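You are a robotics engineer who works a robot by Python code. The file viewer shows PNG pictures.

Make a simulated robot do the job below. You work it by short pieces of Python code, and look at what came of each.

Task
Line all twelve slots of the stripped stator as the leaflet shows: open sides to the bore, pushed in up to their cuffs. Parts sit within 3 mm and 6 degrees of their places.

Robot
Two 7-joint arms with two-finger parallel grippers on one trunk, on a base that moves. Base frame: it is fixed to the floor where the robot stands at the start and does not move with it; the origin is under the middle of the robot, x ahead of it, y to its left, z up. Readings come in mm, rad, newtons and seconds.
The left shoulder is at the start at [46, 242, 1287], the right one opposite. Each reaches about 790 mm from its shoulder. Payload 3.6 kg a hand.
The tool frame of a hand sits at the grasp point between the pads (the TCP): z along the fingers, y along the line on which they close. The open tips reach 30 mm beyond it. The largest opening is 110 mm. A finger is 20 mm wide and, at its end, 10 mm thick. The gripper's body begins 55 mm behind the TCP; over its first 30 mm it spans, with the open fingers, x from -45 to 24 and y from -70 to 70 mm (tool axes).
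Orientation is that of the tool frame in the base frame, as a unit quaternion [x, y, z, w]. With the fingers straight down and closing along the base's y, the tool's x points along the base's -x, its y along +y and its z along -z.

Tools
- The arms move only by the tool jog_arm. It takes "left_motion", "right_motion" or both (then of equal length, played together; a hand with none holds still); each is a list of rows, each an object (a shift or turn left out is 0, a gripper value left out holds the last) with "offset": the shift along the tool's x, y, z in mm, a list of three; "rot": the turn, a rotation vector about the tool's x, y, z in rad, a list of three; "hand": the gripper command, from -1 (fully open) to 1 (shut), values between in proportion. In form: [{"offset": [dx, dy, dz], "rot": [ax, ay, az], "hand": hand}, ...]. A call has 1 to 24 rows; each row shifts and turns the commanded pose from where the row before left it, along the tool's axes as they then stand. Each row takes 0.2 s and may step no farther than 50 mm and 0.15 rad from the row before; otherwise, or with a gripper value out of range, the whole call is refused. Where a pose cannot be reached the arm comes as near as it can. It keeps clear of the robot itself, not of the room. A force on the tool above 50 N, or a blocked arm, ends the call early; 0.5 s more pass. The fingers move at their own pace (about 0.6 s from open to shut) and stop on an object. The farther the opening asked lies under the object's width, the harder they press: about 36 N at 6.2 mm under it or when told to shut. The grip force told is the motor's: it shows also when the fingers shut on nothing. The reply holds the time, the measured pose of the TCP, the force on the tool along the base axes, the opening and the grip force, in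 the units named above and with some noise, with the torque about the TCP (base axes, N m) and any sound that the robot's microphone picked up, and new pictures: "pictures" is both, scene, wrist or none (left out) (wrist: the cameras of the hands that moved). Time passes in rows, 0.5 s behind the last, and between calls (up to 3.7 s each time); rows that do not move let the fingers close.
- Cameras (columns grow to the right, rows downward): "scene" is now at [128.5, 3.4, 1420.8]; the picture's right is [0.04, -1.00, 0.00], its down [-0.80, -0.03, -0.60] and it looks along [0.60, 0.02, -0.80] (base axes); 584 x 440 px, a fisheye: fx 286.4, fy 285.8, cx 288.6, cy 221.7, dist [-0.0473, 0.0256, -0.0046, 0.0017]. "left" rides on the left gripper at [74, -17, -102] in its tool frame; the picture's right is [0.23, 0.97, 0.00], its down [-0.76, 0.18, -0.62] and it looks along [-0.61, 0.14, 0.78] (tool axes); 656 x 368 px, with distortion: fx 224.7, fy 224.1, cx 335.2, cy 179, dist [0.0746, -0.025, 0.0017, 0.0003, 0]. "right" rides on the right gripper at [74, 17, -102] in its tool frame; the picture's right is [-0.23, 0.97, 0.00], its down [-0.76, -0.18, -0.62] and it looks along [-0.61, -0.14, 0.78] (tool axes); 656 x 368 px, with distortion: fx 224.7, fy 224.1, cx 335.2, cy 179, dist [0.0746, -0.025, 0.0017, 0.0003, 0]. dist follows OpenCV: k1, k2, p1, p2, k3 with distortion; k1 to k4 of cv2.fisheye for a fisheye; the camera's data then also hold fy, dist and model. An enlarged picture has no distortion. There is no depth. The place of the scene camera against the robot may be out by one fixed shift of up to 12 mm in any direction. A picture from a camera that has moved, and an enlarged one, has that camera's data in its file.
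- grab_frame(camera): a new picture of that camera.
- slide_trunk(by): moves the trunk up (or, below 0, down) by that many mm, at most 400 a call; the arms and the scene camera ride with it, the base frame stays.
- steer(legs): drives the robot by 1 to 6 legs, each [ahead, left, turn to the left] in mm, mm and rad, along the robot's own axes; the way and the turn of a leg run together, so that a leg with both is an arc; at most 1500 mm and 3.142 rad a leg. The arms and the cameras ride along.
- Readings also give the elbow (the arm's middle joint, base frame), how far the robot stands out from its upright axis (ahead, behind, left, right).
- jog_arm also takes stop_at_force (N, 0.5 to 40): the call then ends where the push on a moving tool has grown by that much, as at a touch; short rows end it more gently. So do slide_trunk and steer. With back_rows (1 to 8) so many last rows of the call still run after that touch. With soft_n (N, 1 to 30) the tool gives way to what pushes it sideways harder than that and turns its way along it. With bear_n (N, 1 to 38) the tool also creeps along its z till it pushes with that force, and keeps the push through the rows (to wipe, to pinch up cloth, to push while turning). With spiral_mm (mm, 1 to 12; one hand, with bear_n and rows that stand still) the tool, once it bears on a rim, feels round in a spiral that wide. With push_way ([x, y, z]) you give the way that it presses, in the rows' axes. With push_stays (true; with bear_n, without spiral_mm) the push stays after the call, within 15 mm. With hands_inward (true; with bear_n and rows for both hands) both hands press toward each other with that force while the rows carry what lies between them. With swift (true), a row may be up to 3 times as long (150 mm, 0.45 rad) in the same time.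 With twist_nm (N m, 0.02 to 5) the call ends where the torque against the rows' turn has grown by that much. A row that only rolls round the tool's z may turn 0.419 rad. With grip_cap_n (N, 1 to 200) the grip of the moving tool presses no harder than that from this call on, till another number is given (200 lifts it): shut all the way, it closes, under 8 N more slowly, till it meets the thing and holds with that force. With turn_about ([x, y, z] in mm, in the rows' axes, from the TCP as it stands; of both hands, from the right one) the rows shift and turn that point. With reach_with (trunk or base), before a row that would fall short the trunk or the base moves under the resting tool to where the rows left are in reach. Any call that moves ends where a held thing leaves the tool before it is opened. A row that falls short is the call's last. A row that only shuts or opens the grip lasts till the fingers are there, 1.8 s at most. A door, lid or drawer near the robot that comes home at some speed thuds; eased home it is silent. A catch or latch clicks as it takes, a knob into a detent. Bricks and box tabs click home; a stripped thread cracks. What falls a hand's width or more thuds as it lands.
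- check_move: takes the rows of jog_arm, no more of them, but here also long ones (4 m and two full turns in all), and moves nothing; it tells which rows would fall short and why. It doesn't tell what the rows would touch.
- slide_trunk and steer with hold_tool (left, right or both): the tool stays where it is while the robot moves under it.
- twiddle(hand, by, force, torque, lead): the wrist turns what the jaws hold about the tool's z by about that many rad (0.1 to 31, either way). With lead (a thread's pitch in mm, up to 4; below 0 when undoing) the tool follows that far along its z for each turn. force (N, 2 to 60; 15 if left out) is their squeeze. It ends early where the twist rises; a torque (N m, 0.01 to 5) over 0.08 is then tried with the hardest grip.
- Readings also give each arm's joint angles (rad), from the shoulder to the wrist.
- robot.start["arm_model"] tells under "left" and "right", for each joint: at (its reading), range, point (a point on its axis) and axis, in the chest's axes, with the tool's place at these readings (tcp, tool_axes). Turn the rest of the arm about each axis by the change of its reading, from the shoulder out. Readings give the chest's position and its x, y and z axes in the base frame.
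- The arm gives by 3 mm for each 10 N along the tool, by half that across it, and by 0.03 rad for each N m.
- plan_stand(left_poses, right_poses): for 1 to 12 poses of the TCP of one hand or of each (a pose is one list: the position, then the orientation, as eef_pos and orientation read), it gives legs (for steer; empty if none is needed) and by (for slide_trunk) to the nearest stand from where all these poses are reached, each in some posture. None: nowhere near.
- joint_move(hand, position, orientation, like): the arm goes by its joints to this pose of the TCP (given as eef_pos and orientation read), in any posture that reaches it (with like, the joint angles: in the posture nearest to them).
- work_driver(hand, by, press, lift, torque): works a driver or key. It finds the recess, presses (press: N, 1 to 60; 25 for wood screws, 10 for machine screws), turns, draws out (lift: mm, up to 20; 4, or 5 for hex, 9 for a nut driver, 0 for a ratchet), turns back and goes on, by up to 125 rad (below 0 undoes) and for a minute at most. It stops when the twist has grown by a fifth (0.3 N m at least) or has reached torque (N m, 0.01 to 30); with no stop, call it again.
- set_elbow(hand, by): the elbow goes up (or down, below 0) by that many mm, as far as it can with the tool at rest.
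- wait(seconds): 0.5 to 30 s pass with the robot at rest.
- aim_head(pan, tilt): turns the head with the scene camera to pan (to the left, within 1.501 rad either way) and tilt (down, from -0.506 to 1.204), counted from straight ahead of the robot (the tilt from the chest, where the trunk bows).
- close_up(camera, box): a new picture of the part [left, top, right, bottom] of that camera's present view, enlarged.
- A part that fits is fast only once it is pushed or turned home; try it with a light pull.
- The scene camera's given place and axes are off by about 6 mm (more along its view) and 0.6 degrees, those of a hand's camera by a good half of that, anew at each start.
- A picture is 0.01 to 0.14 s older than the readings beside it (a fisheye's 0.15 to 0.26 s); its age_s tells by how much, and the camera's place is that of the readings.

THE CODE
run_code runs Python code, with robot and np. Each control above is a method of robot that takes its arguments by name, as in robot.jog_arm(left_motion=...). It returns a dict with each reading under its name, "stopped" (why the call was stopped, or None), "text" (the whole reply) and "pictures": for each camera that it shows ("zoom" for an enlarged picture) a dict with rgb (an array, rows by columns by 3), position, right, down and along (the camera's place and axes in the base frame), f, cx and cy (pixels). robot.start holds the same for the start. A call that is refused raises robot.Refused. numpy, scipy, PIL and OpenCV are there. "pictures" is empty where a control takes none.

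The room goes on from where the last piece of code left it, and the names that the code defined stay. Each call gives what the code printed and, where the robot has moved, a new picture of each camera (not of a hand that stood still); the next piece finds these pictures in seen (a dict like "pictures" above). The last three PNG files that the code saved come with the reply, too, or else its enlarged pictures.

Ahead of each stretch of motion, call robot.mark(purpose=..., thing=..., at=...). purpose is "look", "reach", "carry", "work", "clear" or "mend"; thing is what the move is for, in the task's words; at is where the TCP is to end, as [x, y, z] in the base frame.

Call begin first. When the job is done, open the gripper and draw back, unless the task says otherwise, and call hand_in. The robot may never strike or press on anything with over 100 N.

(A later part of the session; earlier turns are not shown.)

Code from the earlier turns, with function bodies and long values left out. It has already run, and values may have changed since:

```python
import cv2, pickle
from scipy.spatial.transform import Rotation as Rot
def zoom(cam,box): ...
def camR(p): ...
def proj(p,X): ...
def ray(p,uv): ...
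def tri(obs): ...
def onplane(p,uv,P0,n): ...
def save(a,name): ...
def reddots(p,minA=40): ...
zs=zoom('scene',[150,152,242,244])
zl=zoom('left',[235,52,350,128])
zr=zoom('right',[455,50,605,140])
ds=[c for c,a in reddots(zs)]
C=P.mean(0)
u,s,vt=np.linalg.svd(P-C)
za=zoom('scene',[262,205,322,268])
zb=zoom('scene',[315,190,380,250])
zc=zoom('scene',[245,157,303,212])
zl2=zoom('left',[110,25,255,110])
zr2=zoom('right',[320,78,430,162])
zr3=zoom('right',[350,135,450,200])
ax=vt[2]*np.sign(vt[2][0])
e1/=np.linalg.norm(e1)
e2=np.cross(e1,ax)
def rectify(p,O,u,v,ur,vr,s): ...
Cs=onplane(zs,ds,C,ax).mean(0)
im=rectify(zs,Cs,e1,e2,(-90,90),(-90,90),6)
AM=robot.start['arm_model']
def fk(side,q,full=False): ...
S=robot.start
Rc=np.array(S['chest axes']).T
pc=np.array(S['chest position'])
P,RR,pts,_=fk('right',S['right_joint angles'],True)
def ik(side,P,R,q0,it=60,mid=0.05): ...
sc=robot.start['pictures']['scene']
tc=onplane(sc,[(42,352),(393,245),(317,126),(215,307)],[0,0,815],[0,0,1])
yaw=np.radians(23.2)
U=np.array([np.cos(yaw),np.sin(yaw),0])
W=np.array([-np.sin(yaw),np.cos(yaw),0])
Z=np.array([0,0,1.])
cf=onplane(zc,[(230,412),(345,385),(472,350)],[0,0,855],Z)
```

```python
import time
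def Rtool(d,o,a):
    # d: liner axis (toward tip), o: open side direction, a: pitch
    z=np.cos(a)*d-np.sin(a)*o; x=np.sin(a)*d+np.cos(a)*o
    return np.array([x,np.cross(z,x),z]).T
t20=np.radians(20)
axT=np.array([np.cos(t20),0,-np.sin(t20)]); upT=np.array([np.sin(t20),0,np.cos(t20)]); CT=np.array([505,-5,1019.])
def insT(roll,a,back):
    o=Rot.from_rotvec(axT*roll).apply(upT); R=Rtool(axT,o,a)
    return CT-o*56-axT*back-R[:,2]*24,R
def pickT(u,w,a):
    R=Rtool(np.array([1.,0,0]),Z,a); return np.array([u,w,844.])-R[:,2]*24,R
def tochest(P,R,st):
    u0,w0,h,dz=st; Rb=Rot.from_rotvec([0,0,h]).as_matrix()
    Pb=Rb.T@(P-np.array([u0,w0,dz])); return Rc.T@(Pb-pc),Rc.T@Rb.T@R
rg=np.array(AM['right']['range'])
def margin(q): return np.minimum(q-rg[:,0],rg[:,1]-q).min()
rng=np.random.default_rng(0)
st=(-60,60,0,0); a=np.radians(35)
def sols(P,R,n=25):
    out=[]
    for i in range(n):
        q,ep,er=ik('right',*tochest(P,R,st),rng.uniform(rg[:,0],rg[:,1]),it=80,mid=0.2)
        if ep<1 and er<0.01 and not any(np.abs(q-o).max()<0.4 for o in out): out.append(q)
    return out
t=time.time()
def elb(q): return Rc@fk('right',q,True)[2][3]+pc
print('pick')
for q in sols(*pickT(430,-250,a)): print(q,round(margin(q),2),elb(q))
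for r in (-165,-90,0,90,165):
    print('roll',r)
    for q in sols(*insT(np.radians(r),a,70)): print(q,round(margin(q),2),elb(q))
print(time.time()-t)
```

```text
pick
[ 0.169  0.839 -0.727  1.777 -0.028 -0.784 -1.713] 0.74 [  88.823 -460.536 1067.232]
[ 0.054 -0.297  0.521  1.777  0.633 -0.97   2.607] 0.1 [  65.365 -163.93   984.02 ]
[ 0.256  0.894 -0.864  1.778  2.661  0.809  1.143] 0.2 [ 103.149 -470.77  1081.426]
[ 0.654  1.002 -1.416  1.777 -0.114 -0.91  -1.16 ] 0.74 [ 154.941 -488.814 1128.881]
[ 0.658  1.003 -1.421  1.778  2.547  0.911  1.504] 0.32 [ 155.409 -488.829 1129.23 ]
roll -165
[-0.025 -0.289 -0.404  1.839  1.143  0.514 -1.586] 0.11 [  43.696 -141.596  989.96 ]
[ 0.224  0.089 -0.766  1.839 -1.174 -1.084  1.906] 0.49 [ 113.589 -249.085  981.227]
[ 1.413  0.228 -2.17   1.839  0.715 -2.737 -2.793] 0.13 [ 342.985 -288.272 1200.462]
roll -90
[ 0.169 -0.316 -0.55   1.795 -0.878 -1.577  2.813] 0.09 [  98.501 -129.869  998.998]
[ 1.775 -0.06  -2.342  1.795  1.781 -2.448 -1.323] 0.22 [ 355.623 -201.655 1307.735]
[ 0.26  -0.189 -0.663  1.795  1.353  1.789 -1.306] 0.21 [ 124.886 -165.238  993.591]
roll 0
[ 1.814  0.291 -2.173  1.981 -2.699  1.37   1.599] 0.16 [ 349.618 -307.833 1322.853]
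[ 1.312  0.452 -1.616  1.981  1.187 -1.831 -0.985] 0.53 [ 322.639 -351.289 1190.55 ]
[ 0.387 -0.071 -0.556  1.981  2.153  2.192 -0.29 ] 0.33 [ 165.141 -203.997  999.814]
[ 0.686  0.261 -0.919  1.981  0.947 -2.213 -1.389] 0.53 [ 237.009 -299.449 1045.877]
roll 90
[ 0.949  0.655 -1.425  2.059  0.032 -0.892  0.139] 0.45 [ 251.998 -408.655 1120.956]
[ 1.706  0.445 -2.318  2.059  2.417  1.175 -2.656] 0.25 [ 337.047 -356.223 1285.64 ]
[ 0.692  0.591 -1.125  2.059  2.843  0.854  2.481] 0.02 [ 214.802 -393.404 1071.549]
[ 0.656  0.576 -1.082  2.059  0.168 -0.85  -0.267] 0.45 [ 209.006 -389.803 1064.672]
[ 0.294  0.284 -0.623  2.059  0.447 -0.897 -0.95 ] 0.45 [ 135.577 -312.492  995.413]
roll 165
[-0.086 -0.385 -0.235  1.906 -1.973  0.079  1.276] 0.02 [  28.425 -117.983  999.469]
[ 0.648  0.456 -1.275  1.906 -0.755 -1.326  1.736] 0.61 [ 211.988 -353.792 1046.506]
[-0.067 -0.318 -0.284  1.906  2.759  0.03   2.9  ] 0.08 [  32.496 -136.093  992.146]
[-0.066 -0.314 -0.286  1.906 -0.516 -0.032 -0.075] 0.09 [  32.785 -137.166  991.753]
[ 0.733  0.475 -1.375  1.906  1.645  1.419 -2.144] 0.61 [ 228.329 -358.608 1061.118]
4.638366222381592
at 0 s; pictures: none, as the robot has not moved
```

```python
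def pathT(u,w,roll,a,n=10):
    # pick -> lift -> pre-insert -> inserted
    out=[]
    P0,R0=pickT(u,w,a); P1,R1=insT(roll,a,135)
    for s in np.linspace(0,1,n+1)[1:]:
        t=t20*s; d=np.array([np.cos(t),0,-np.sin(t)]); up=np.array([np.sin(t),0,np.cos(t)])
        R=Rtool(d,Rot.from_rotvec(d*roll*s).apply(up),a)
        mid=np.array([P1[0],P0[1],P1[2]]); P=(1-s)**2*P0+2*s*(1-s)*mid+s*s*P1
        out.append((P,R))
    for b in (75,12): out.append(insT(roll,a,b))
    return out
def evalstand(st,a,rolls=(-165,-135,-105,-75,-15,45,105,165),verbose=False):
    worst=9;info=[]
    for (u,w) in ((430,-165),(610,-380),(430,-380),(610,-165),(430,-270)):
        q0,ep,er=ik('right',*tochest(*pickT(u,w,a),st),[0.65,0.9,-1.4,1.7,-0.1,-0.9,-1.1],it=25,mid=0.1)
        info.append(('pick',u,w,round(ep,1),q0))
        if ep>1: worst=min(worst,-ep/100)
    for r in rolls:
        best=None
        for rr in ([r] if abs(r)<130 else [r,r-360*np.sign(r)]):
            q=q0.copy();m=9;mq6=9
            for P,R in pathT(430,-270,np.radians(rr),a):
                q,ep,er=ik('right',*tochest(P,R,st),q,it=10,mid=0.3)
                m=min(m,margin(q) if ep<2 and er<0.02 else -er-ep/300); mq6=min(mq6,abs(q[5]))
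            if best is None or m>best[0]: best=(round(m,2),rr,round(mq6,2),q,elb(q))
        info.append(best); worst=min(worst,best[0])
    if verbose:
        for i in info: print(i)
    return worst
t=time.time()
for st in [(0,0,-yaw,0),(0,0,0,0),(0,120,0,0),(0,120,0,-120),(0,200,0,-120),(-60,120,0,-120)]:
    print(st); print(evalstand(st,np.radians(35),verbose=True))
print(time.time()-t)
```

```text
,  2.012]), array([ 114.059, -200.179,  984.026]))
(np.float64(0.21), np.int64(225), np.float64(0.29), array([ 0.238, -0.182, -0.794,  1.59 , -1.177, -1.438,  2.47 ]), array([ 115.653, -164.433,  991.454]))
(np.float64(0.13), -105, np.float64(1.42), array([ 0.709,  0.008, -1.276,  1.576,  0.137, -2.525, -2.679]), array([ 238.05 , -216.04 , 1041.098]))
(np.float64(0.08), -75, np.float64(1.36), array([ 0.545, -0.106, -0.999,  1.613,  0.067, -2.412, -2.492]), array([ 199.622, -183.944, 1020.292]))
(np.float64(0.01), -15, np.float64(1.24), array([ 0.484, -0.106, -0.791,  1.786,  0.477, -2.266, -1.82 ]), array([ 187.555, -187.634, 1012.924]))
(np.float64(-0.09), 45, np.float64(1.13), array([ 0.787,  0.338, -1.166,  1.936,  0.664, -1.445, -0.874]), array([ 253.073, -319.602, 1065.679]))
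(np.float64(-0.03), 105, np.float64(0.74), array([ 0.456,  0.304, -0.972,  1.914, -0.175, -0.739, -0.13 ]), array([ 175.112, -311.831, 1010.542]))
(np.float64(0.09), 165, np.float64(0.45), array([ 0.209,  0.027, -0.795,  1.741, -1.335, -0.748,  1.423]), array([ 108.573, -228.878,  980.311]))
-0.09
(0, 120, 0, 0)
('pick', 430, -165, np.float64(0.0), array([ 0.492,  1.03 , -1.373,  1.952, -0.172, -1.087, -1.094]))
('pick', 610, -380, np.float64(0.0), array([ 0.833,  0.892, -1.309,  0.893, -0.429,  0.019, -1.315]))
('pick', 430, -380, np.float64(0.0), array([ 0.382,  1.344, -1.246,  1.592, -0.907, -0.453, -0.546]))
('pick', 610, -165, np.float64(0.0), array([ 0.868,  0.725, -1.426,  1.345,  0.065, -0.71 , -1.399]))
('pick', 430, -270, np.float64(0.0), array([ 0.471,  1.238, -1.352,  1.84 , -0.401, -0.766, -0.953]))
(np.float64(0.14), np.int64(195), np.float64(0.31), array([ 0.237,  0.33 , -0.809,  1.908, -1.058, -1.178,  2.063]), array([ 115.091, -322.453,  992.415]))
(np.float64(0.18), np.int64(225), np.float64(0.35), array([ 0.135,  0.083, -0.635,  1.887, -1.053, -1.271,  2.351]), array([  88.595, -250.093,  976.74 ]))
(np.float64(0.01), -105, np.float64(0.99), array([ 0.726,  0.395, -1.29 ,  1.896,  0.261, -2.501, -2.639]), array([ 233.61 , -335.568, 1054.764]))
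(np.float64(-0.06), -75, np.float64(0.94), array([ 0.526,  0.268, -0.958,  1.933,  0.263, -2.412, -2.491]), array([ 195.437, -300.933, 1018.369]))
(np.float64(-0.18), -15, np.float64(0.82), array([ 1.203,  0.589, -1.57 ,  2.045,  1.151, -1.981, -1.191]), array([ 294.901, -390.479, 1169.699]))
(np.float64(-0.21), 45, np.float64(0.66), array([ 0.751,  0.724, -1.097,  2.113,  0.751, -1.221, -1.004]), array([ 213.562, -428.584, 1100.17 ]))
(np.float64(-0.05), 105, np.float64(0.29), array([ 0.593,  0.767, -1.112,  2.066, -0.313, -0.629,  0.303]), array([ 177.472, -439.156, 1082.878]))
(np.float64(0.09), 165, np.float64(0.32), array([ 0.357,  0.533, -0.959,  1.953, -1.011, -1.001,  1.68 ]), array([ 140.622, -379.249, 1022.159]))
-0.21
(0, 120, 0, -120)
('pick', 430, -165, np.float64(0.0), array([ 0.661,  1.227, -1.326,  2.324,  0.195, -1.273, -1.224]))
('pick', 610, -380, np.float64(0.0), array([ 1.331,  1.162, -1.809,  1.33 ,  0.539, -0.196, -1.911]))
('pick', 430, -380, np.float64(0.0), array([ 0.654,  1.649, -1.36 ,  1.938, -0.429, -0.39 , -0.953]))
('pick', 610, -165, np.float64(0.0), array([ 1.043,  0.903, -1.4  ,  1.702,  0.453, -0.954, -1.562]))
('pick', 430, -270, np.float64(0.0), array([ 0.657,  1.505, -1.34 ,  2.198, -0.013, -0.815, -1.199]))
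(np.float64(-0.73), -165, np.float64(1.18), array([ 1.704,  0.452, -2.179,  2.191,  0.813, -2.725, -2.846]), array([ 337.116, -356.049, 1288.194]))
(np.float64(-0.36), -135, np.float64(1.12), array([ 2.157, -0.066, -2.566,  2.145,  1.741, -2.594, -1.698]), array([ 327.629, -204.909, 1418.387]))
(np.float64(-0.38), -105, np.float64(1.05), array([ 2.146,  0.038, -2.438,  2.115,  1.796, -2.398, -1.515]), array([ 329.959, -234.253, 1418.238]))
(np.float64(-0.43), -75, np.float64(0.99), array([ 2.076,  0.217, -2.249,  2.108,  1.787, -2.255, -1.351]), array([ 334.139, -286.306, 1400.408]))
(np.float64(-0.48), -15, np.float64(0.86), array([ 1.703,  0.598, -1.718,  2.162,  1.576, -1.975, -1.074]), array([ 319.339, -393.213, 1299.34 ]))
(np.float64(-0.53), 45, np.float64(0.67), array([ 1.024,  0.734, -1.019,  2.258,  1.151, -1.539, -0.853]), array([ 256.576, -431.977, 1155.419]))
(np.float64(-0.69), 105, np.float64(0.19), array([ 1.079,  0.885, -1.327,  2.298,  0.127, -0.919,  0.4  ]), array([ 234.791, -464.964, 1175.75 ]))
(np.float64(-0.67), np.int64(-195), np.float64(1.24), array([ 2.077,  0.182, -2.566,  2.245,  0.744, -2.459, -3.002]), array([ 336.71 , -282.256, 1395.246]))
-0.73
(0, 200, 0, -120)
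('pick', 430, -165, np.float64(0.0), array([ 0.661,  1.451, -1.339,  2.239,  0.045, -0.922, -1.214]))
('pick', 610, -380, np.float64(0.0), array([ 1.441,  1.114, -2.048,  1.011,  0.127,  0.168, -1.577]))
('pick', 430, -380, np.float64(0.0), array([ 0.897,  1.66 , -1.587,  1.674, -1.438, -0.175, -0.048]))
('pick', 610, -165, np.float64(0.0), array([ 1.088,  1.048, -1.462,  1.627,  0.449, -0.698, -1.669]))
('pick', 430, -270, np.float64(0.0), array([ 0.644,  1.625, -1.345,  2.021, -0.272, -0.497, -1.067]))
(np.float64(-0.41), -165, np.float64(0.8), array([ 1.883,  0.63 , -2.436,  2.283,  0.603, -2.511, -2.84 ]), array([ 306.52 , -409.808, 1328.178]))
(np.float64(-0.42), np.int64(225), np.float64(0.05), array([ 0.637,  0.648, -0.948,  2.266,  1.697,  1.974, -1.855]), array([ 200.758, -410.877, 1074.02 ]))
(np.float64(-0.54), -105, np.float64(0.68), array([ 2.1  ,  0.376, -2.47 ,  2.251,  1.573, -2.51 , -1.567]), array([ 322.   , -338.977, 1397.529]))
(np.float64(-0.46), -75, np.float64(0.62), array([ 1.99 ,  0.569, -2.209,  2.243,  1.583, -2.357, -1.468]), array([ 310.431, -389.659, 1364.595]))
(np.float64(-0.49), -15, np.float64(0.51), array([-0.901,  2.465,  0.786,  2.254,  1.387, -1.349, -1.226]), array([ 268.689, -420.802, 1414.23 ]))
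(np.float64(-0.56), 45, np.float64(0.19), array([-0.812,  2.294,  0.59 ,  2.287,  0.672, -0.585, -0.383]), array([ 229.951, -464.542, 1406.891]))
(np.float64(-0.69), 105, np.float64(0.07), array([ 1.353,  1.175, -1.634,  2.31 , -0.139, -0.654,  0.667]), array([ 185.905, -518.093, 1243.173]))
(np.float64(-0.52), 165, np.float64(0.13), array([ 1.21 ,  1.011, -1.653,  2.299,  1.916,  1.481, -1.98 ]), array([ 217.323, -490.301, 1205.053]))
-0.69
(-60, 120, 0, -120)
('pick', 430, -165, np.float64(0.0), array([ 0.801,  1.13 , -1.333,  2.146,  0.304, -1.178, -1.339]))
('pick', 610, -380, np.float64(0.0), array([ 1.514,  0.906, -2.159,  0.991,  0.605,  0.002, -1.828]))
('pick', 430, -380, np.float64(0.0), array([ 0.811,  1.501, -1.367,  1.779,  0.015, -0.32 , -1.442]))
('pick', 610, -165, np.float64(0.0), array([ 1.154,  0.763, -1.46 ,  1.417,  0.523, -0.805, -1.687]))
('pick', 430, -270, np.float64(0.0), array([ 0.814,  1.372, -1.36 ,  2.029,  0.18 , -0.758, -1.402]))
(np.float64(0.0), np.int64(195), np.float64(0.17), array([ 0.684,  0.42 , -0.938,  1.987,  1.82 ,  1.437, -2.046]), array([ 228.897, -346.961, 1055.897]))
(np.float64(0.02), np.int64(225), np.float64(0.04), array([ 0.59 ,  0.202, -0.772,  1.94 ,  1.66 ,  1.648, -1.879]), array([ 217.002, -283.876, 1028.216]))
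(np.float64(0.02), -105, np.float64(1.02), array([ 1.97 ,  0.203, -2.284,  1.905,  1.546, -2.411, -1.819]), array([ 345.233, -282.624, 1368.544]))
(np.float64(0.01), -75, np.float64(0.96), array([ 1.919,  0.303, -2.111,  1.89 ,  1.607, -2.252, -1.616]), array([ 343.294, -310.487, 1355.803]))
(np.float64(0.0), -15, np.float64(0.84), array([ 1.614,  0.564, -1.612,  1.931,  1.497, -1.9  , -1.313]), array([ 324.575, -383.592, 1277.779]))
(np.float64(0.0), 45, np.float64(0.72), array([ 1.168,  0.706, -1.128,  2.023,  1.166, -1.345, -0.996]), array([ 277.684, -423.698, 1181.908]))
(np.float64(-0.09), 105, np.float64(0.39), array([ 0.921,  0.75 , -1.046,  2.075,  0.306, -0.754,  0.015]), array([ 239.411, -435.527, 1135.672]))
(np.float64(-0.06), 165, np.float64(0.09), array([ 1.227,  0.686, -1.579,  2.033,  2.01 ,  1.486, -2.067]), array([ 283.151, -416.519, 1181.923]))
-0.09
4.7116334438323975
at 0 s; pictures: none, as the robot has not moved
```

```python
def pathT(u,w,roll,a,n=10):
    out=[]
    P0,R0=pickT(u,w,a); P1,R1=insT(roll,a,135)
    for s in np.linspace(0,1,n+1)[1:]:
        t=t20*s; d=np.array([np.cos(t),0,-np.sin(t)]); up=np.array([np.sin(t),0,np.cos(t)])
        R=Rtool(d,Rot.from_rotvec(d*roll*s).apply(up),a)
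        m1=P0+[0,0,100]; m2=np.array([P1[0],P0[1]*0.7,P1[2]-60]); P=(1-s)**3*P0+3*s*(1-s)**2*m1+3*s*s*(1-s)*m2+s**3*P1
        out.append((P,R))
    for b in (75,12): out.append(insT(roll,a,b))
    return out
def evalstand(st,verbose=False,an=22):
    worst=9;w6=9;wr=1e9
    for (u,w,a,r) in [(430,-165,an,-15),(430,-380,an,-75),(430,-300,an,-105),(430,-210,an,-135),(430,-250,an,-165),(612,-165,35,15),(612,-210,45,45),(612,-250,35,75),(612,-300,35,105),(612,-340,45,135),(612,-380,35,165)]:
        a=np.radians(a)
        q0,ep0,er=ik('right',*tochest(*pickT(u,w,a),st),[0.65,0.9,-1.4,1.7,-0.1,-0.9,-1.1],it=25,mid=0.1)
        best=None
        for rr in ([r] if r>-130 else [r,r+360]):
            q=q0.copy();m=margin(q0) if ep0<1 else -ep0/100;mq6=-q0[5];mw=1e9
            for P,R in pathT(u,w,np.radians(rr),a):
                q,ep,er=ik('right',*tochest(P,R,st),q,it=10,mid=0.3)
                m=min(m,margin(q) if ep<2 and er<0.02 else -er-ep/300); mq6=min(mq6,-q[5])
                pw=fk('right',q,True)[2][5]; mw=min(mw,np.hypot(pw[0],max(0,abs(pw[1])-100)))
            if best is None or min(m,mq6)>min(best[0],best[2]): best=(round(float(m),2),rr,round(float(mq6),2),round(float(mw)),q0,q,elb(q).round())
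        if verbose: print(*best)
        worst=min(worst,best[0]);w6=min(w6,best[2]);wr=min(wr,best[3])
    return worst,w6,wr
t=time.time();res=[]
for h in (-yaw,-0.2,0):
  for u0 in (0,-70):
    for w0 in (-60,0,60):
      for dz in (0,-100):
        st=(u0,w0,h,dz); res.append((evalstand(st),st))
for r in sorted(res,key=lambda r:-min(r[0][:2]))[:36]: print(r[0],np.array(r[1]))
print(time.time()-t)
```

```text
(-0.19, -0.15, 158) [   0.     0.    -0.2 -100. ]
(0.0, -0.22, 166) [ 0.   0.  -0.2  0. ]
(-0.21, -0.27, 145) [   0.       0.      -0.405 -100.   ]
(-0.14, -0.27, 240) [-70   0   0   0]
(-0.19, -0.29, 227) [ -70.     0.    -0.2 -100. ]
(-0.16, -0.32, 152) [ 0.     0.    -0.405  0.   ]
(-0.1, -0.33, 170) [   0.    60.    -0.2 -100. ]
(-0.23, -0.33, 166) [  0 -60   0   0]
(-0.37, 0.17, 233) [ -70  -60    0 -100]
(-0.23, -0.38, 154) [  0.  -60.   -0.2   0. ]
(-0.35, -0.39, 234) [-70.    0.   -0.2   0. ]
(-0.39, 0.21, 150) [   0  -60    0 -100]
(0.02, -0.41, 178) [ 0.  60.  -0.2  0. ]
(-0.35, -0.41, 240) [-70 -60   0   0]
(-0.43, 0.19, 136) [   0.   -60.    -0.2 -100. ]
(-0.13, -0.44, 168) [   0.      60.      -0.405 -100.   ]
(0.01, -0.46, 240) [-70  60   0   0]
(0.0, -0.47, 239) [ -70.    60.    -0.2 -100. ]
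(-0.41, -0.48, 222) [-70.  -60.   -0.2   0. ]
(-0.52, 0.17, 216) [ -70.   -60.    -0.2 -100. ]
(-0.56, -0.41, 134) [  0.    -60.     -0.405   0.   ]
(-0.34, -0.56, 209) [ -70.       0.      -0.405 -100.   ]
(-0.64, 0.18, 120) [   0.     -60.      -0.405 -100.   ]
(-0.84, -0.81, 232) [ -70.      60.      -0.405 -100.   ]
(-0.91, 0.04, 193) [ -70.     -60.      -0.405 -100.   ]
(0.01, -0.94, 170) [ 0 60  0  0]
(0.01, -1.08, 170) [0 0 0 0]
(-0.62, -1.65, 233) [ -70   60    0 -100]
(-0.33, -1.8, 163) [   0    0    0 -100]
(-1.82, -1.03, 240) [-70.     60.     -0.405   0.   ]
(-0.46, -1.82, 163) [   0   60    0 -100]
(0.0, -1.83, 233) [ -70    0    0 -100]
(-3.44, -2.86, 246) [-70.   60.   -0.2   0. ]
(-3.93, -2.86, 176) [ 0.    60.    -0.405  0.   ]
(-5.79, -0.53, 105) [-70.    -60.     -0.405   0.   ]
(-5.96, -0.65, 105) [-70.      0.     -0.405   0.   ]
46.56948661804199
at 0 s; pictures: none, as the robot has not moved
```

```python
np.set_printoptions(precision=2)
for st in [(0,60,-0.2,-60),(-50,90,-0.2,-100),(-50,100,0,-100)]:
    print(st); print(evalstand(st,True))
np.set_printoptions(precision=3)
```

```text
(0, 60, -0.2, -60)
0.09 -15 1.19 186 [ 0.57  0.74 -1.4   1.96 -0.3  -1.19 -1.21] [ 0.65  0.05 -0.99  1.95  0.55 -2.11 -1.85] [ 230. -232. 1034.]
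0.02 -75 0.57 178 [ 0.56  1.16 -1.27  1.75 -0.75 -0.57 -0.88] [ 0.89  0.14 -1.29  1.91  0.55 -2.36 -2.4 ] [ 280. -256. 1079.]
0.03 -105 0.81 175 [ 0.59  1.05 -1.35  1.89 -0.5  -0.81 -1.07] [ 1.18  0.18 -1.6   1.9   0.7  -2.44 -2.54] [ 324. -269. 1147.]
0.05 225 0.36 173 [ 0.58  0.86 -1.38  1.96 -0.34 -1.07 -1.18] [ 0.27 -0.18 -0.76  1.91 -0.7  -1.23  1.86] [ 125. -165.  994.]
0.07 195 0.4 174 [ 0.59  0.95 -1.37  1.94 -0.4  -0.96 -1.14] [ 0.3  -0.11 -0.79  1.93 -0.66 -1.05  1.33] [ 134. -187.  991.]
0.15 15 0.86 224 [ 1.04  0.41 -1.48  1.31  0.33 -0.86 -1.61] [ 1.28  0.28 -1.46  1.89  1.17 -1.69 -1.07] [ 334. -298. 1180.]
0.15 45 0.82 257 [ 1.18  0.47 -1.57  1.26  0.73 -0.82 -1.85] [ 1.15  0.37 -1.29  1.87  1.18 -1.24 -1.12] [ 314. -330. 1151.]
0.06 75 0.63 220 [ 1.09  0.57 -1.54  1.29  0.34 -0.65 -1.68] [ 0.89  0.37 -1.18  1.97  0.61 -1.03 -0.66] [ 273. -330. 1090.]
0.06 105 0.34 211 [ 1.14  0.64 -1.6   1.23  0.35 -0.51 -1.72] [ 0.62  0.29 -0.98  1.97  0.23 -0.76 -0.38] [ 219. -308. 1035.]
0.18 135 0.21 221 [ 1.34  0.62 -1.85  1.11  0.97 -0.43 -2.16] [ 0.27  0.03 -0.62  1.83  0.57 -0.21 -1.05] [ 129. -233.  985.]
0.13 165 -1.36 189 [ 1.24  0.69 -1.78  1.06  0.35 -0.23 -1.75] [ 0.77  0.28 -1.32  1.86  1.81  1.2  -2.21] [ 248. -300. 1055.]
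(0.02, -1.36, 173)
(-50, 90, -0.2, -100)
0.14 -15 1.1 238 [ 0.74  0.79 -1.38  1.94 -0.13 -1.1  -1.3 ] [ 1.35  0.29 -1.49  1.85  1.05 -1.88 -1.42] [ 340. -301. 1200.]
0.03 -75 0.4 230 [ 0.73  1.15 -1.27  1.66 -0.57 -0.4  -1.07] [ 1.64  0.2  -1.86  1.83  1.12 -2.1  -1.95] [ 357. -277. 1277.]
0.0 -105 0.68 227 [ 0.77  1.06 -1.35  1.83 -0.32 -0.68 -1.21] [ 1.53  0.22 -1.78  1.84  0.89 -2.2  -2.48] [ 353. -282. 1246.]
0.06 225 0.35 225 [ 0.75  0.89 -1.37  1.92 -0.17 -0.97 -1.28] [ 0.5  -0.13 -0.7   1.85 -0.47 -1.31  1.84] [ 192. -181. 1017.]
0.12 195 0.33 226 [ 0.76  0.98 -1.37  1.89 -0.23 -0.84 -1.26] [ 0.51 -0.06 -0.73  1.87 -0.43 -1.12  1.3 ] [ 198. -202. 1016.]
0.25 15 0.72 276 [ 1.19  0.38 -1.53  1.14  0.51 -0.72 -1.78] [ 1.39  0.31 -1.41  1.76  1.28 -1.58 -1.26] [ 343. -309. 1215.]
0.3 45 0.7 309 [ 1.32  0.4  -1.64  1.03  1.   -0.7  -2.12] [ 1.3   0.39 -1.28  1.71  1.39 -1.18 -1.29] [ 330. -335. 1193.]
0.17 75 0.48 272 [ 1.27  0.5  -1.65  1.07  0.6  -0.5  -1.89] [ 1.11  0.42 -1.21  1.85  0.8  -0.92 -0.72] [ 305. -345. 1145.]
0.16 105 0.15 263 [ 1.34  0.54 -1.8   0.99  0.68 -0.32 -1.96] [ 0.85  0.36 -1.02  1.87  0.4  -0.72 -0.34] [ 268. -328. 1084.]
0.0 135 0.29 273 [ 1.37  0.5  -1.75  0.76  1.6  -0.46 -2.84] [ 0.46  0.06 -0.58  1.76  0.66 -0.29 -0.95] [ 186. -244. 1007.]
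0.11 165 -0.53 241 [ 1.48  0.48 -2.29  0.72  0.58  0.09 -1.68] [ 0.3  -0.23 -0.47  1.81 -0.35 -0.36  0.13] [ 138. -157. 1000.]
(0.0, -0.53, 225)
(-50, 100, 0, -100)
-0.07 -15 1.21 225 [ 0.58  1.03 -1.3   2.08 -0.19 -1.21 -1.1 ] [ 1.41  0.57 -1.57  2.07  1.13 -1.96 -1.21] [ 317. -384. 1224.]
-0.16 -75 0.6 221 [ 0.49  1.43 -1.23  1.77 -0.82 -0.6  -0.56] [ 0.9   0.4  -1.06  2.04  0.68 -2.42 -2.44] [ 274. -339. 1096.]
-0.07 -105 0.81 217 [ 0.54  1.33 -1.27  1.94 -0.49 -0.81 -0.87] [ 1.25  0.51 -1.49  2.05  0.8  -2.44 -2.56] [ 311. -368. 1179.]
-0.03 225 0.56 214 [ 0.57  1.15 -1.29  2.06 -0.26 -1.08 -1.05] [ 0.4   0.01 -0.55  2.06 -0.43 -1.41  1.83] [ 170. -229. 1000.]
-0.12 195 0.5 213 [ 0.56  1.24 -1.29  2.02 -0.35 -0.96 -0.98] [ 0.51  0.22 -0.7   2.08 -0.32 -1.36  1.5 ] [ 196. -291. 1016.]
0.06 15 0.84 260 [ 1.1   0.72 -1.44  1.42  0.45 -0.84 -1.62] [ 1.36  0.61 -1.39  1.98  1.3  -1.66 -1.11] [ 309. -396. 1217.]
0.1 45 0.78 292 [ 1.25  0.77 -1.57  1.33  0.87 -0.78 -1.92] [ 1.25  0.71 -1.24  1.94  1.34 -1.19 -1.14] [ 285. -423. 1198.]
-0.03 75 0.56 258 [ 1.15  0.86 -1.53  1.35  0.47 -0.6  -1.72] [ 1.04  0.72 -1.16  2.07  0.72 -0.97 -0.54] [ 260. -427. 1155.]
-0.04 105 0.27 251 [ 1.21  0.92 -1.62  1.27  0.5  -0.43 -1.79] [ 0.84  0.68 -1.03  2.07  0.23 -0.79  0.  ] [ 235. -418. 1111.]
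0.08 135 0.36 256 [ 1.42  0.89 -1.89  1.11  1.28 -0.39 -2.43] [ 0.29  0.16 -0.36  1.96  0.63 -0.36 -0.91] [ 139. -281.  991.]
0.02 165 -1.69 225 [ 1.37  0.94 -1.94  1.06  0.51 -0.1  -1.82] [ 0.99  0.61 -1.38  2.01  1.94  1.4  -2.16] [ 266. -397. 1127.]
(-0.16, -1.69, 213)
at 0 s; pictures: none, as the robot has not moved
```

```python
m=AM['right']; AXS=np.array(m['axis']);AXS/=np.linalg.norm(AXS,axis=1)[:,None]; PTS=np.array(m['point']); AT=np.array(m['at']); R0t=np.array(m['tool_axes']).T
SH=PTS[1]; WR=PTS[5]; WT=R0t.T@(WR-np.array(m['tcp']))
q4s=np.linspace(0.2,2.9,2000); wp=Rot.from_rotvec(np.outer(q4s-AT[3],AXS[3])).apply(WR-PTS[3])+PTS[3]-SH; d4=np.linalg.norm(wp,axis=1)
def sp1(w,u,v):
    u=u-(u@w)[...,None]*w; v=v-(v@w)[...,None]*w
    return np.arctan2(np.cross(u,v)@w,(u*v).sum(-1))
def dec3(R,w1,w2,w3,sg):
    v=R@w3; c=w1@w2; al=(c*(w2@w3)-v@w1)/(c*c-1); be=(c*(v@w1)-w2@w3)/(c*c-1); cr=np.cross(w1,w2)
    g2=(1-al**2-be**2-2*al*be*c)/(cr@cr); g=sg*np.sqrt(np.where(g2>=0,g2,np.nan))
    z=al[:,None]*w1+be[:,None]*w2+g[:,None]*cr
    t2=sp1(w2,np.broadcast_to(w3,z.shape),z); t1=sp1(w1,z,v)
    ok=np.isfinite(t2); 
    R12=Rot.from_rotvec(np.outer(np.nan_to_num(t1),w1))*Rot.from_rotvec(np.outer(np.nan_to_num(t2),w2))
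    t3=(R12.inv()*Rot.from_matrix(R)).as_rotvec()@w3
    return np.c_[t1,t2,t3]
wrap=lambda x:(x+np.pi)%(2*np.pi)-np.pi
SW=np.radians(np.arange(-30,151,4.))
def aik(P,R,sw=SW,wsign=-1):
    w=P+R@WT-SH; d=np.linalg.norm(w)
    if d>d4[0] or d<d4[-1]: return np.full((len(sw),7),np.nan)
    q4=np.interp(-d,-d4,q4s); R4=Rot.from_rotvec(AXS[3]*(q4-AT[3])).as_matrix()
    w0=R4@(WR-PTS[3])+PTS[3]-SH; n0=w0/np.linalg.norm(w0); e0=PTS[3]-SH; e0=e0-(e0@n0)*n0; e0/=np.linalg.norm(e0)
    n=w/d; dn=np.array([0,0,-1.]); dn=dn-(dn@n)*n; dn/=np.linalg.norm(dn); ou=np.cross(dn,n)
    e=np.outer(np.cos(sw),dn)+np.outer(np.sin(sw),ou)
    A=np.stack([np.broadcast_to(n,e.shape),e,np.cross(n,e)],-1); Rs=A@np.array([n0,e0,np.cross(n0,e0)])
    qa=wrap(dec3(Rs,*AXS[:3],1)+AT[:3]); qb=wrap(dec3(Rs,*AXS[:3],-1)+AT[:3])
    qs=np.where((np.abs(qa[:,1])<np.abs(qb[:,1]))[:,None],qa,qb)
    Rw=np.transpose(Rs@R4,(0,2,1))@(R@R0t.T)
    qa=wrap(dec3(Rw,*AXS[4:],1)+AT[4:]); qb=wrap(dec3(Rw,*AXS[4:],-1)+AT[4:])
    qw=np.where((qa[:,1]*wsign>0)[:,None],qa,qb)
    return np.c_[qs,np.full(len(sw),q4),qw]
def marg(Q): return np.nan_to_num(np.minimum(Q-rg[:,0],rg[:,1]-Q).min(-1),nan=-1)
st=(-50,60,-0.2,-90); P,R=tochest(*insT(0.3,0.5,70),st); Q=aik(P,R); print(Q[20],fk('right',Q[20])[0]-P)
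def ev2(st,an=22,af=35,verbose=False):
    out=[]
    for (u,w,a) in [(430,-165,an),(430,-380,an),(612,-165,af),(612,-380,af),(612,-340,45)]:
        Q=aik(*tochest(*pickT(u,w,np.radians(a)),st)); M=np.minimum(marg(Q),np.nan_to_num(Q[:,3]-0.35,nan=-1)); i=M.argmax(); out.append(M[i])
        if verbose: print('pick',u,w,round(M[i],2),np.degrees(SW[i]).round(),Q[i])
    for r in (-165,-135,-105,-75,-45,-15,15,45,75,105,135,165):
        a=an if r<0 else (45 if r in(45,135) else af)
        Qs=[aik(*tochest(*insT(np.radians(r),np.radians(a),b),st)) for b in (130,12)]
        M=np.minimum(marg(Qs[0]),marg(Qs[1])); i=M.argmax(); out.append(M[i])
        if verbose: print(r,round(M[i],2),np.degrees(SW[i]).round(),np.degrees(SW[M>0.05][[0,-1]]).round() if (M>0.05).any() else '',Qs[0][i],Qs[1][i])
    return np.array(out)
t=time.time();res=[]
for h in (-0.405,-0.2,0):
  for u0 in (0,-40,-80,-120):
    for w0 in (0,50,100,150):
      for dz in (0,-60,-120,-180):
        st=(u0,w0,h,dz); o=ev2(st); res.append((o.min(),st,o))
np.set_printoptions(precision=2)
res.sort(key=lambda r:-r[0])
for r in res[:14]: print(round(r[0],2),r[1],r[2])
ev2(res[0][1],verbose=True)
print(time.time()-t)
```

```text
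[ 0.966  0.155 -1.071  1.999  1.071 -2.083 -1.139] [-0.033  0.016 -0.031]
0.37 (-120, 0, 0, -120) [0.62 0.69 0.65 0.54 0.5  0.47 0.45 0.37 0.45 0.52 0.5  0.56 0.53 0.4  0.37 0.44 0.47]
0.35 (-120, 0, 0, -180) [0.47 0.55 0.8  0.71 0.64 0.45 0.4  0.43 0.48 0.53 0.51 0.59 0.56 0.4  0.35 0.38 0.42]
0.3 (-80, 50, -0.2, -180) [0.48 0.66 0.69 0.38 0.35 0.36 0.39 0.4  0.44 0.44 0.42 0.52 0.52 0.35 0.3  0.33 0.34]
0.27 (-80, 0, -0.2, -180) [0.51 0.57 0.58 0.65 0.57 0.4  0.27 0.27 0.31 0.35 0.39 0.42 0.53 0.44 0.39 0.42 0.46]
0.27 (-120, 50, 0, -120) [0.59 0.78 0.69 0.39 0.27 0.34 0.37 0.39 0.4  0.39 0.37 0.45 0.45 0.31 0.28 0.36 0.36]
0.26 (-120, 50, 0, -180) [0.44 0.64 0.83 0.49 0.4  0.32 0.35 0.38 0.4  0.4  0.38 0.48 0.48 0.31 0.26 0.29 0.3 ]
0.26 (-80, 0, 0, -60) [0.67 0.75 0.74 0.64 0.64 0.41 0.44 0.26 0.37 0.44 0.41 0.43 0.4  0.3  0.31 0.42 0.45]
0.25 (-40, 50, -0.2, -60) [0.67 0.85 0.68 0.44 0.47 0.32 0.34 0.28 0.35 0.34 0.31 0.35 0.35 0.25 0.25 0.36 0.37]
0.24 (-40, 0, -0.2, -180) [0.37 0.44 0.69 0.92 0.83 0.33 0.24 0.26 0.3  0.35 0.41 0.46 0.45 0.3  0.26 0.29 0.34]
0.24 (-80, 0, 0, -120) [0.49 0.57 0.86 0.84 0.82 0.35 0.39 0.34 0.41 0.4  0.38 0.42 0.39 0.26 0.24 0.31 0.35]
0.24 (-80, 0, -0.2, -120) [0.65 0.72 0.51 0.47 0.42 0.4  0.29 0.24 0.28 0.34 0.39 0.42 0.53 0.44 0.41 0.48 0.46]
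0.23 (-40, 0, 0, 0) [0.78 0.86 0.75 0.65 0.69 0.42 0.45 0.23 0.26 0.39 0.38 0.36 0.32 0.27 0.31 0.45 0.48]
0.23 (-120, 0, 0, -60) [0.8  0.87 0.41 0.26 0.23 0.52 0.44 0.36 0.44 0.52 0.53 0.56 0.54 0.44 0.44 0.54 0.56]
0.23 (-80, 0, 0, 0) [0.89 0.97 0.46 0.31 0.36 0.52 0.44 0.23 0.35 0.47 0.48 0.48 0.45 0.39 0.42 0.56 0.58]
pick 430 -165 0.62 22.0 [ 0.19  0.26 -0.49  1.89 -0.13 -1.02 -2.14]
pick 430 -380 0.69 54.0 [ 0.06  0.76 -0.21  1.82  0.27 -0.6  -2.3 ]
pick 612 -165 0.65 54.0 [ 1.    0.26 -0.97  1.    0.41 -0.9  -2.04]
pick 612 -380 0.54 82.0 [ 1.16  0.66 -1.3   0.89  0.94 -0.45 -2.46]
pick 612 -340 0.5 82.0 [ 1.25  0.57 -1.36  0.85  1.17 -0.71 -2.49]
-165 0.47 46.0 [-2. 94.] [ 0.89  0.1  -1.09  2.05 -0.03 -2.    1.88] [ 0.94  0.08 -1.02  1.62 -0.2  -1.53  1.86]
-135 0.45 46.0 [  2. 150.] [ 0.91  0.06 -1.09  2.01  0.14 -2.31  2.55] [ 0.96  0.05 -1.02  1.59 -0.08 -1.79  2.45]
-105 0.37 130.0 [  6. 150.] [ 2.08  0.02 -2.09  1.99  1.72 -2.41 -1.82] [ 1.93 -0.01 -2.19  1.56  1.27 -1.94 -2.27]
-75 0.45 122.0 [ 30. 150.] [ 2.    0.08 -1.98  1.98  1.76 -2.35 -1.44] [ 1.87  0.05 -2.08  1.56  1.34 -1.9  -1.9 ]
-45 0.52 110.0 [  6. 150.] [ 1.86  0.17 -1.83  1.99  1.7  -2.3  -1.11] [ 1.75  0.13 -1.9   1.56  1.32 -1.84 -1.58]
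-15 0.5 90.0 [  6. 150.] [ 1.58  0.24 -1.56  2.02  1.54 -2.33 -0.83] [ 1.53  0.2  -1.6   1.59  1.17 -1.81 -1.33]
15 0.56 62.0 [  6. 150.] [ 1.25  0.21 -1.11  1.96  1.51 -2.29 -0.79] [ 1.27  0.17 -1.13  1.5   1.21 -1.79 -1.3 ]
45 0.53 42.0 [ -2. 150.] [ 0.99  0.19 -0.79  1.98  1.34 -1.96 -0.88] [ 1.06  0.14 -0.79  1.49  1.21 -1.56 -1.33]
75 0.4 22.0 [ -6. 146.] [ 0.66  0.01 -0.64  2.12  0.76 -1.71 -0.81] [ 0.77 -0.   -0.57  1.66  0.72 -1.28 -1.14]
105 0.37 18.0 [ -6. 146.] [ 0.53  0.   -0.64  2.14  0.4  -1.28 -0.56] [ 0.67 -0.02 -0.54  1.68  0.46 -0.88 -0.83]
135 0.44 26.0 [-10. 142.] [ 0.5   0.15 -0.75  2.07 -0.18 -0.7   0.09] [ 0.66  0.08 -0.66  1.58 -0.3  -0.3   0.08]
165 0.47 38.0 [ -6. 134.] [ 0.69  0.15 -1.01  2.04 -0.47 -1.32  1.15] [ 0.78  0.09 -0.91  1.59 -0.67 -0.95  1.29]
36.43190288543701
at 0 s; pictures: none, as the robot has not moved
```

```python
np.set_printoptions(precision=3)
def zoom_at(cam,pic,X,half):
    c=proj(pic,X).mean(0); h,w=pic['rgb'].shape[:2]
    hx=half if cam=='scene' else half*1.76; hy=half
    x0=np.clip(c[0]-hx,0,w-2*hx); y0=np.clip(c[1]-hy,0,h-2*hy)
    return zoom(cam,[x0,y0,x0+2*hx,y0+2*hy])
def TW(u,w,z): return U*u+W*w+Z*z
P0=robot.start['pictures']
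V0={'scene':[zs,za,zb,zc,zoom('scene',[290,148,350,205])],'left':[zl,zl2],'right':[zr,zr2,zr3]}
tiles=[]
for cam in ('scene','left','right'):
    for X in (TW(535,-185,848),TW(428,-185,848)):
        z=zoom_at(cam,P0[cam],X,20); V0[cam].append(z); tiles.append(z); print(cam,z['f'])
def crop(p,X,half,s):
    c=proj(p,X).mean(0); M=np.array([[1/s,0,c[0]-half],[0,1/s,c[1]-half]])
    return cv2.warpAffine(p['rgb'],M,(int(2*half*s),int(2*half*s)),flags=cv2.INTER_CUBIC|cv2.WARP_INVERSE_MAP)
rows=[]
for X,k in ((TW(533,-167,846),0),(TW(533,-213,842),0),(TW(428,-167,846),1),(TW(428,-213,842),1)):
    rows.append(np.hstack([crop(tiles[2*i+k],X,50,3.5) for i in range(3)]))
save(np.vstack(rows[:2]),'tips.png');save(np.vstack(rows[2:]),'cuffs.png')
```

```text
scene 2178.6
scene 2178.6
left 2104.1
left 2134.9
right 2095.4
right 2112.8
at 0 s; pictures: tips.png, cuffs.png
```

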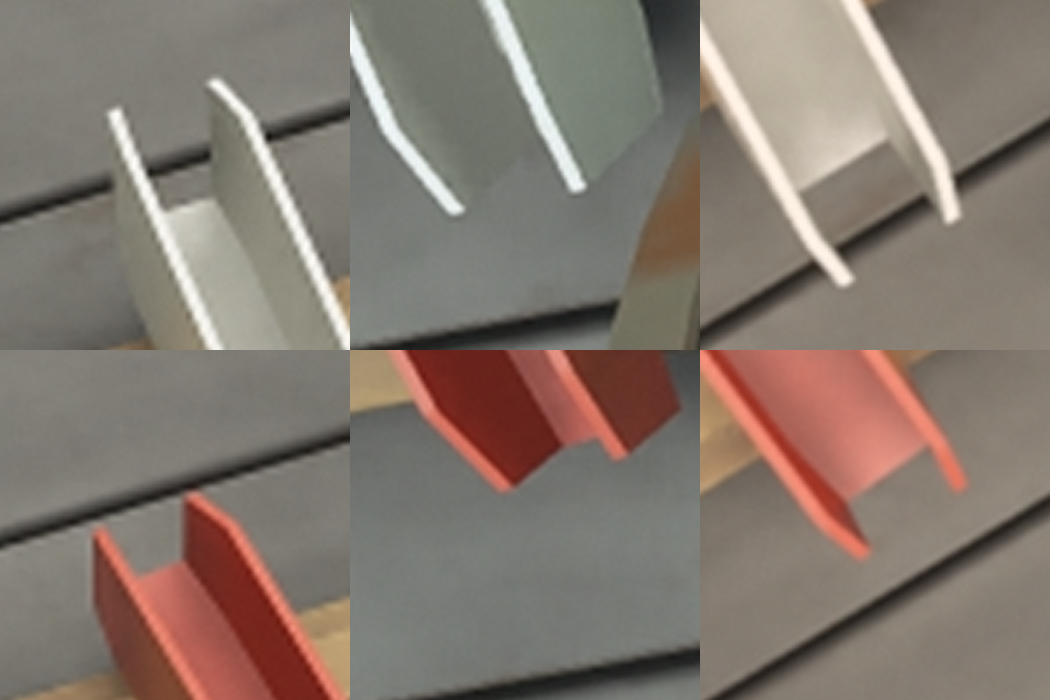

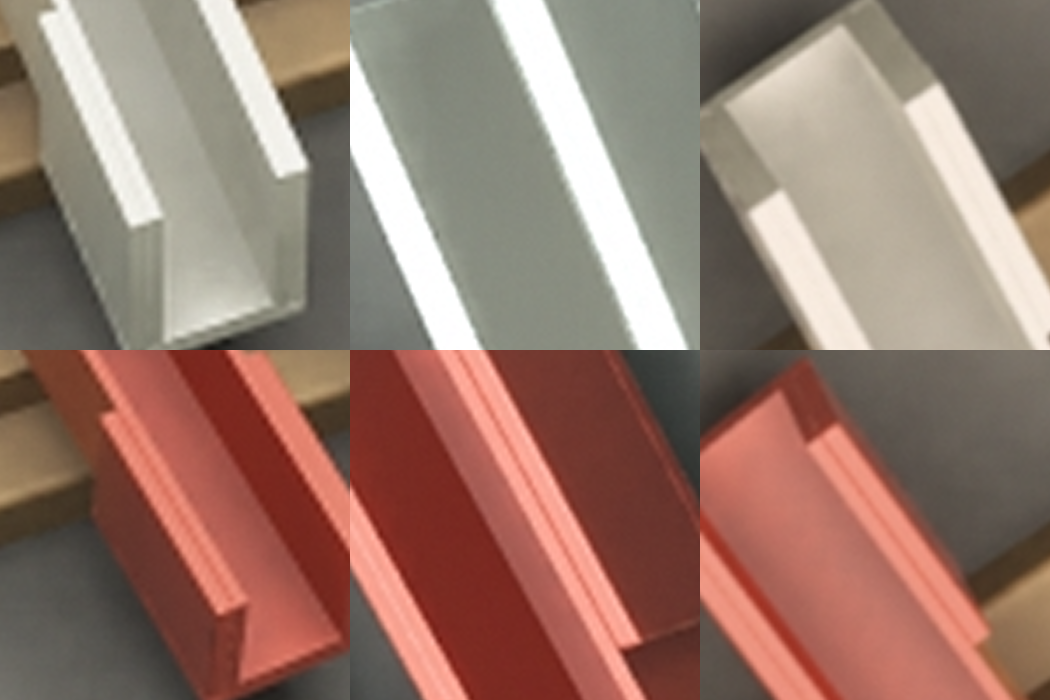

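```python
st=(-120,0,0,-120)
def emu(P,R):
    p,r=tochest(P,R,st); return [float(x) for x in np.r_[Rc@p+pc,Rot.from_matrix(Rc@r).as_quat()]]
def aof(r): return 22 if r<0 else (45 if r in(45,135) else 35)
rolls=(-165,-135,-105,-75,-45,-15,15,45,75,105,135,165)
for b in (135,12):
    print(robot.plan_stand(right_poses=[emu(*insT(np.radians(r),np.radians(aof(r)),b)) for r in rolls])['text'])
print(robot.plan_stand(right_poses=[emu(*pickT(u,w,np.radians(a))) for (u,w,a) in [(430,-165,22),(430,-380,22),(612,-165,35),(612,-380,35),(612,-340,45)]])['text'])
def real(P,R):
    B=np.array([U,W,Z]).T; return [float(x) for x in np.r_[B@P,Rot.from_matrix(B@R).as_quat()]]
print(robot.plan_stand(right_poses=[real(*insT(np.radians(r),np.radians(aof(r)),135)) for r in (-165,-135,-105,-75,-15,45,105,135)]+[real(*pickT(u,w,np.radians(a))) for (u,w,a) in [(430,-165,22),(612,-165,35),(612,-380,35),(612,-340,45)]])['text'])
```

```text
legs: []
by: 0.0
legs: []
by: 0.0
legs: []
by: -200.0
legs: [[-75.0, 0.0, 0.0], [0.0, 0.0, 0.262]]
by: -200.0
at 0 s; pictures: scene
```

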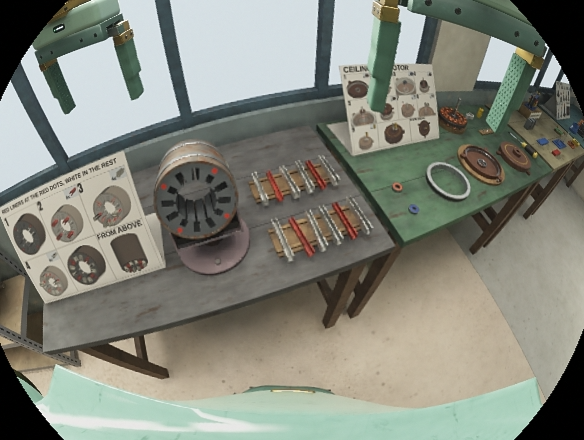

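```python
picks=[(430,-165,22),(430,-380,22),(612,-165,35),(612,-380,35),(612,-340,45)]
for st in [(-120,0,0,-120),(-120,0,0,-180),(-100,0,-0.05,-150),(-90,0,-0.1,-180)]:
    print(st,[robot.plan_stand(right_poses=[emu(*pickT(u,w,np.radians(a)))])['text'].replace('\n',' ') for (u,w,a) in picks])
    print([robot.plan_stand(right_poses=[emu(*insT(np.radians(r),np.radians(aof(r)),b)) for r in rolls])['text'].replace('\n',' ') for b in (135,12)], ev2(st).round(2))
```

```text
(-120, 0, 0, -120) ['legs: [] by: 0.0', 'legs: [] by: 0.0', 'legs: [] by: -200.0', 'legs: [] by: -200.0', 'legs: [] by: -200.0']
['legs: [] by: 0.0', 'legs: [] by: 0.0'] [0.62 0.69 0.65 0.54 0.5  0.47 0.45 0.37 0.45 0.52 0.5  0.56 0.53 0.4  0.37 0.44 0.47]
(-120, 0, 0, -180) ['legs: [] by: 0.0', 'legs: [] by: 0.0', 'legs: [[75.0, 0.0, 0.0]] by: 0.0', 'legs: [[75.0, 0.0, 0.0]] by: 0.0', 'legs: [[75.0, 0.0, 0.0]] by: 0.0']
['legs: [] by: 0.0', 'legs: [] by: 0.0'] [0.47 0.55 0.8  0.71 0.64 0.45 0.4  0.43 0.48 0.53 0.51 0.59 0.56 0.4  0.35 0.38 0.42]
(-100, 0, -0.05, -150) ['legs: [] by: 0.0', 'legs: [] by: 0.0', 'legs: [[75.0, 0.0, 0.0]] by: 0.0', 'legs: [[75.0, 0.0, 0.0]] by: 0.0', 'legs: [[75.0, 0.0, 0.0]] by: 0.0']
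['legs: [] by: 0.0', 'legs: [] by: 0.0'] [0.52 0.59 0.75 0.7  0.65 0.43 0.39 0.37 0.42 0.49 0.48 0.54 0.52 0.37 0.33 0.38 0.42]
(-90, 0, -0.1, -180) ['legs: [] by: 0.0', 'legs: [] by: 0.0', 'legs: [[75.0, 0.0, 0.0]] by: 0.0', 'legs: [[75.0, 0.0, 0.0]] by: 0.0', 'legs: [[75.0, 0.0, 0.0]] by: 0.0']
['legs: [] by: 0.0', 'legs: [] by: 0.0'] [0.46 0.53 0.72 0.75 0.69 0.44 0.33 0.35 0.38 0.45 0.5  0.54 0.55 0.39 0.34 0.37 0.41]
at 0 s; pictures: scene
```

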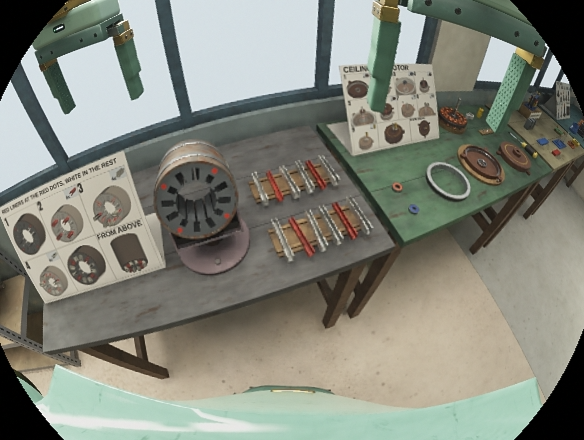

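```python
def pose_of(r,side='right'): return np.array(r[side+'_eef_pos'],float),Rot.from_quat(r[side+'_orientation']).as_matrix()
def rows_from(P,R,poses,hands=None):
    rows=[]
    for i,(p,r) in enumerate(poses):
        row={'offset':[float(x) for x in R.T@(p-P)],'rot':[float(x) for x in Rot.from_matrix(R.T@r).as_rotvec()]}
        if hands is not None and hands[i] is not None: row['hand']=float(hands[i])
        rows.append(row);P,R=p,r
    return rows
Pn,Rn=pose_of(S)
st=(-120,0,0,-140)
for (u,w,a) in picks:
    e=emu(*pickT(u,w,np.radians(a))); P1=np.array(e[:3]);R1=Rot.from_quat(e[3:]).as_matrix()
    r=robot.check_move(right_motion=rows_from(Pn,Rn,[(P1,R1)])); print(u,w,a,np.linalg.norm(P1-(Rc@SH+pc)).round(),r['text']); 
print(r.keys())
```

```text
430 -165 22 570.0 right hand would fall short: row 1 (row 1: joint 5 at its end (1 is at the shoulder); short by 128.0 mm and 0.995 rad; another posture of the arm reaches the last pose; with reach_with the robot looks for a place from which the rows are in reach)
430 -380 22 582.0 every row is in reach
612 -165 35 731.0 every row is in reach
612 -380 35 740.0 every row is in reach
612 -340 45 735.0 right hand would fall short: row 1 (row 1: joint 7 at its end (1 is at the shoulder); short by 477.0 mm and 2.705 rad; another posture of the arm reaches the last pose; with reach_with the robot looks for a place from which the rows are in reach)
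dict_keys(['stopped', 'text', 'right hand would fall short', 'pictures'])
at 0 s; pictures: scene
```

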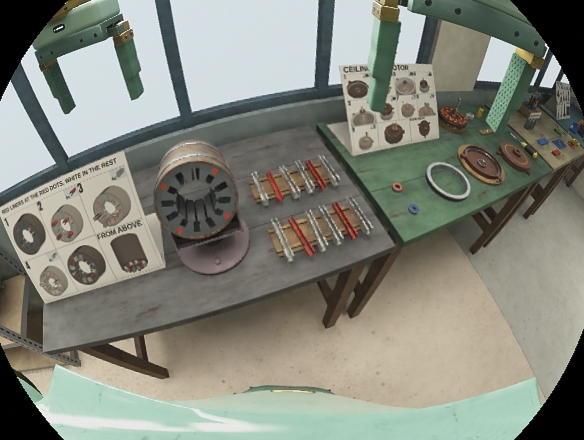

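```python
robot.mark(purpose='reach',thing='stand square to the stator and the liners',at=[247,-20,1336])
last=robot.steer(legs=[[-110.5,-22.7,0.405]]); print(last['text'])
```

```text
clock: 1.7
left_eef_pos: [169.7, 355.7, 1311.0]
left_orientation: [-0.207, 0.978, 0.0, 0.0]
left_force: [-0.2, -0.9, 0.5]
left_wrist_torque: [0.0, 0.02, -0.01]
left_width: 110.1
left_gripper_force: 0.1
left_joint angles: [2.48, 0.838, -1.979, 1.782, 2.861, -2.101, 1.587]
left_elbow: [-98.8, 456.5, 1448.8]
right_eef_pos: [246.5, -16.2, 1336.4]
right_orientation: [-0.207, 0.978, 0.0, -0.001]
right_force: [-0.1, 0.1, 0.5]
right_wrist_torque: [0.02, -0.01, 0.02]
right_width: 110.2
right_gripper_force: 0.1
right_joint angles: [2.234, 0.574, -1.438, 1.922, -1.744, 2.257, -2.498]
right_elbow: [303.6, -286.3, 1445.2]
trunk travel left (down, up): [-402.0, 361.0]
robot x, y, heading: [-102.7, -43.9, 0.417]
stands out: [465.0, 312.0, 530.0, 450.0]
chest position: [-77.4, -34.0, 1289.3]
chest axes: [[0.9119, 0.4039, -0.073], [-0.405, 0.9143, 0.0002], [0.0669, 0.0294, 0.9973]]
head pan, tilt: [0.04, 0.929]
at 2 s; pictures: scene, right, left
```

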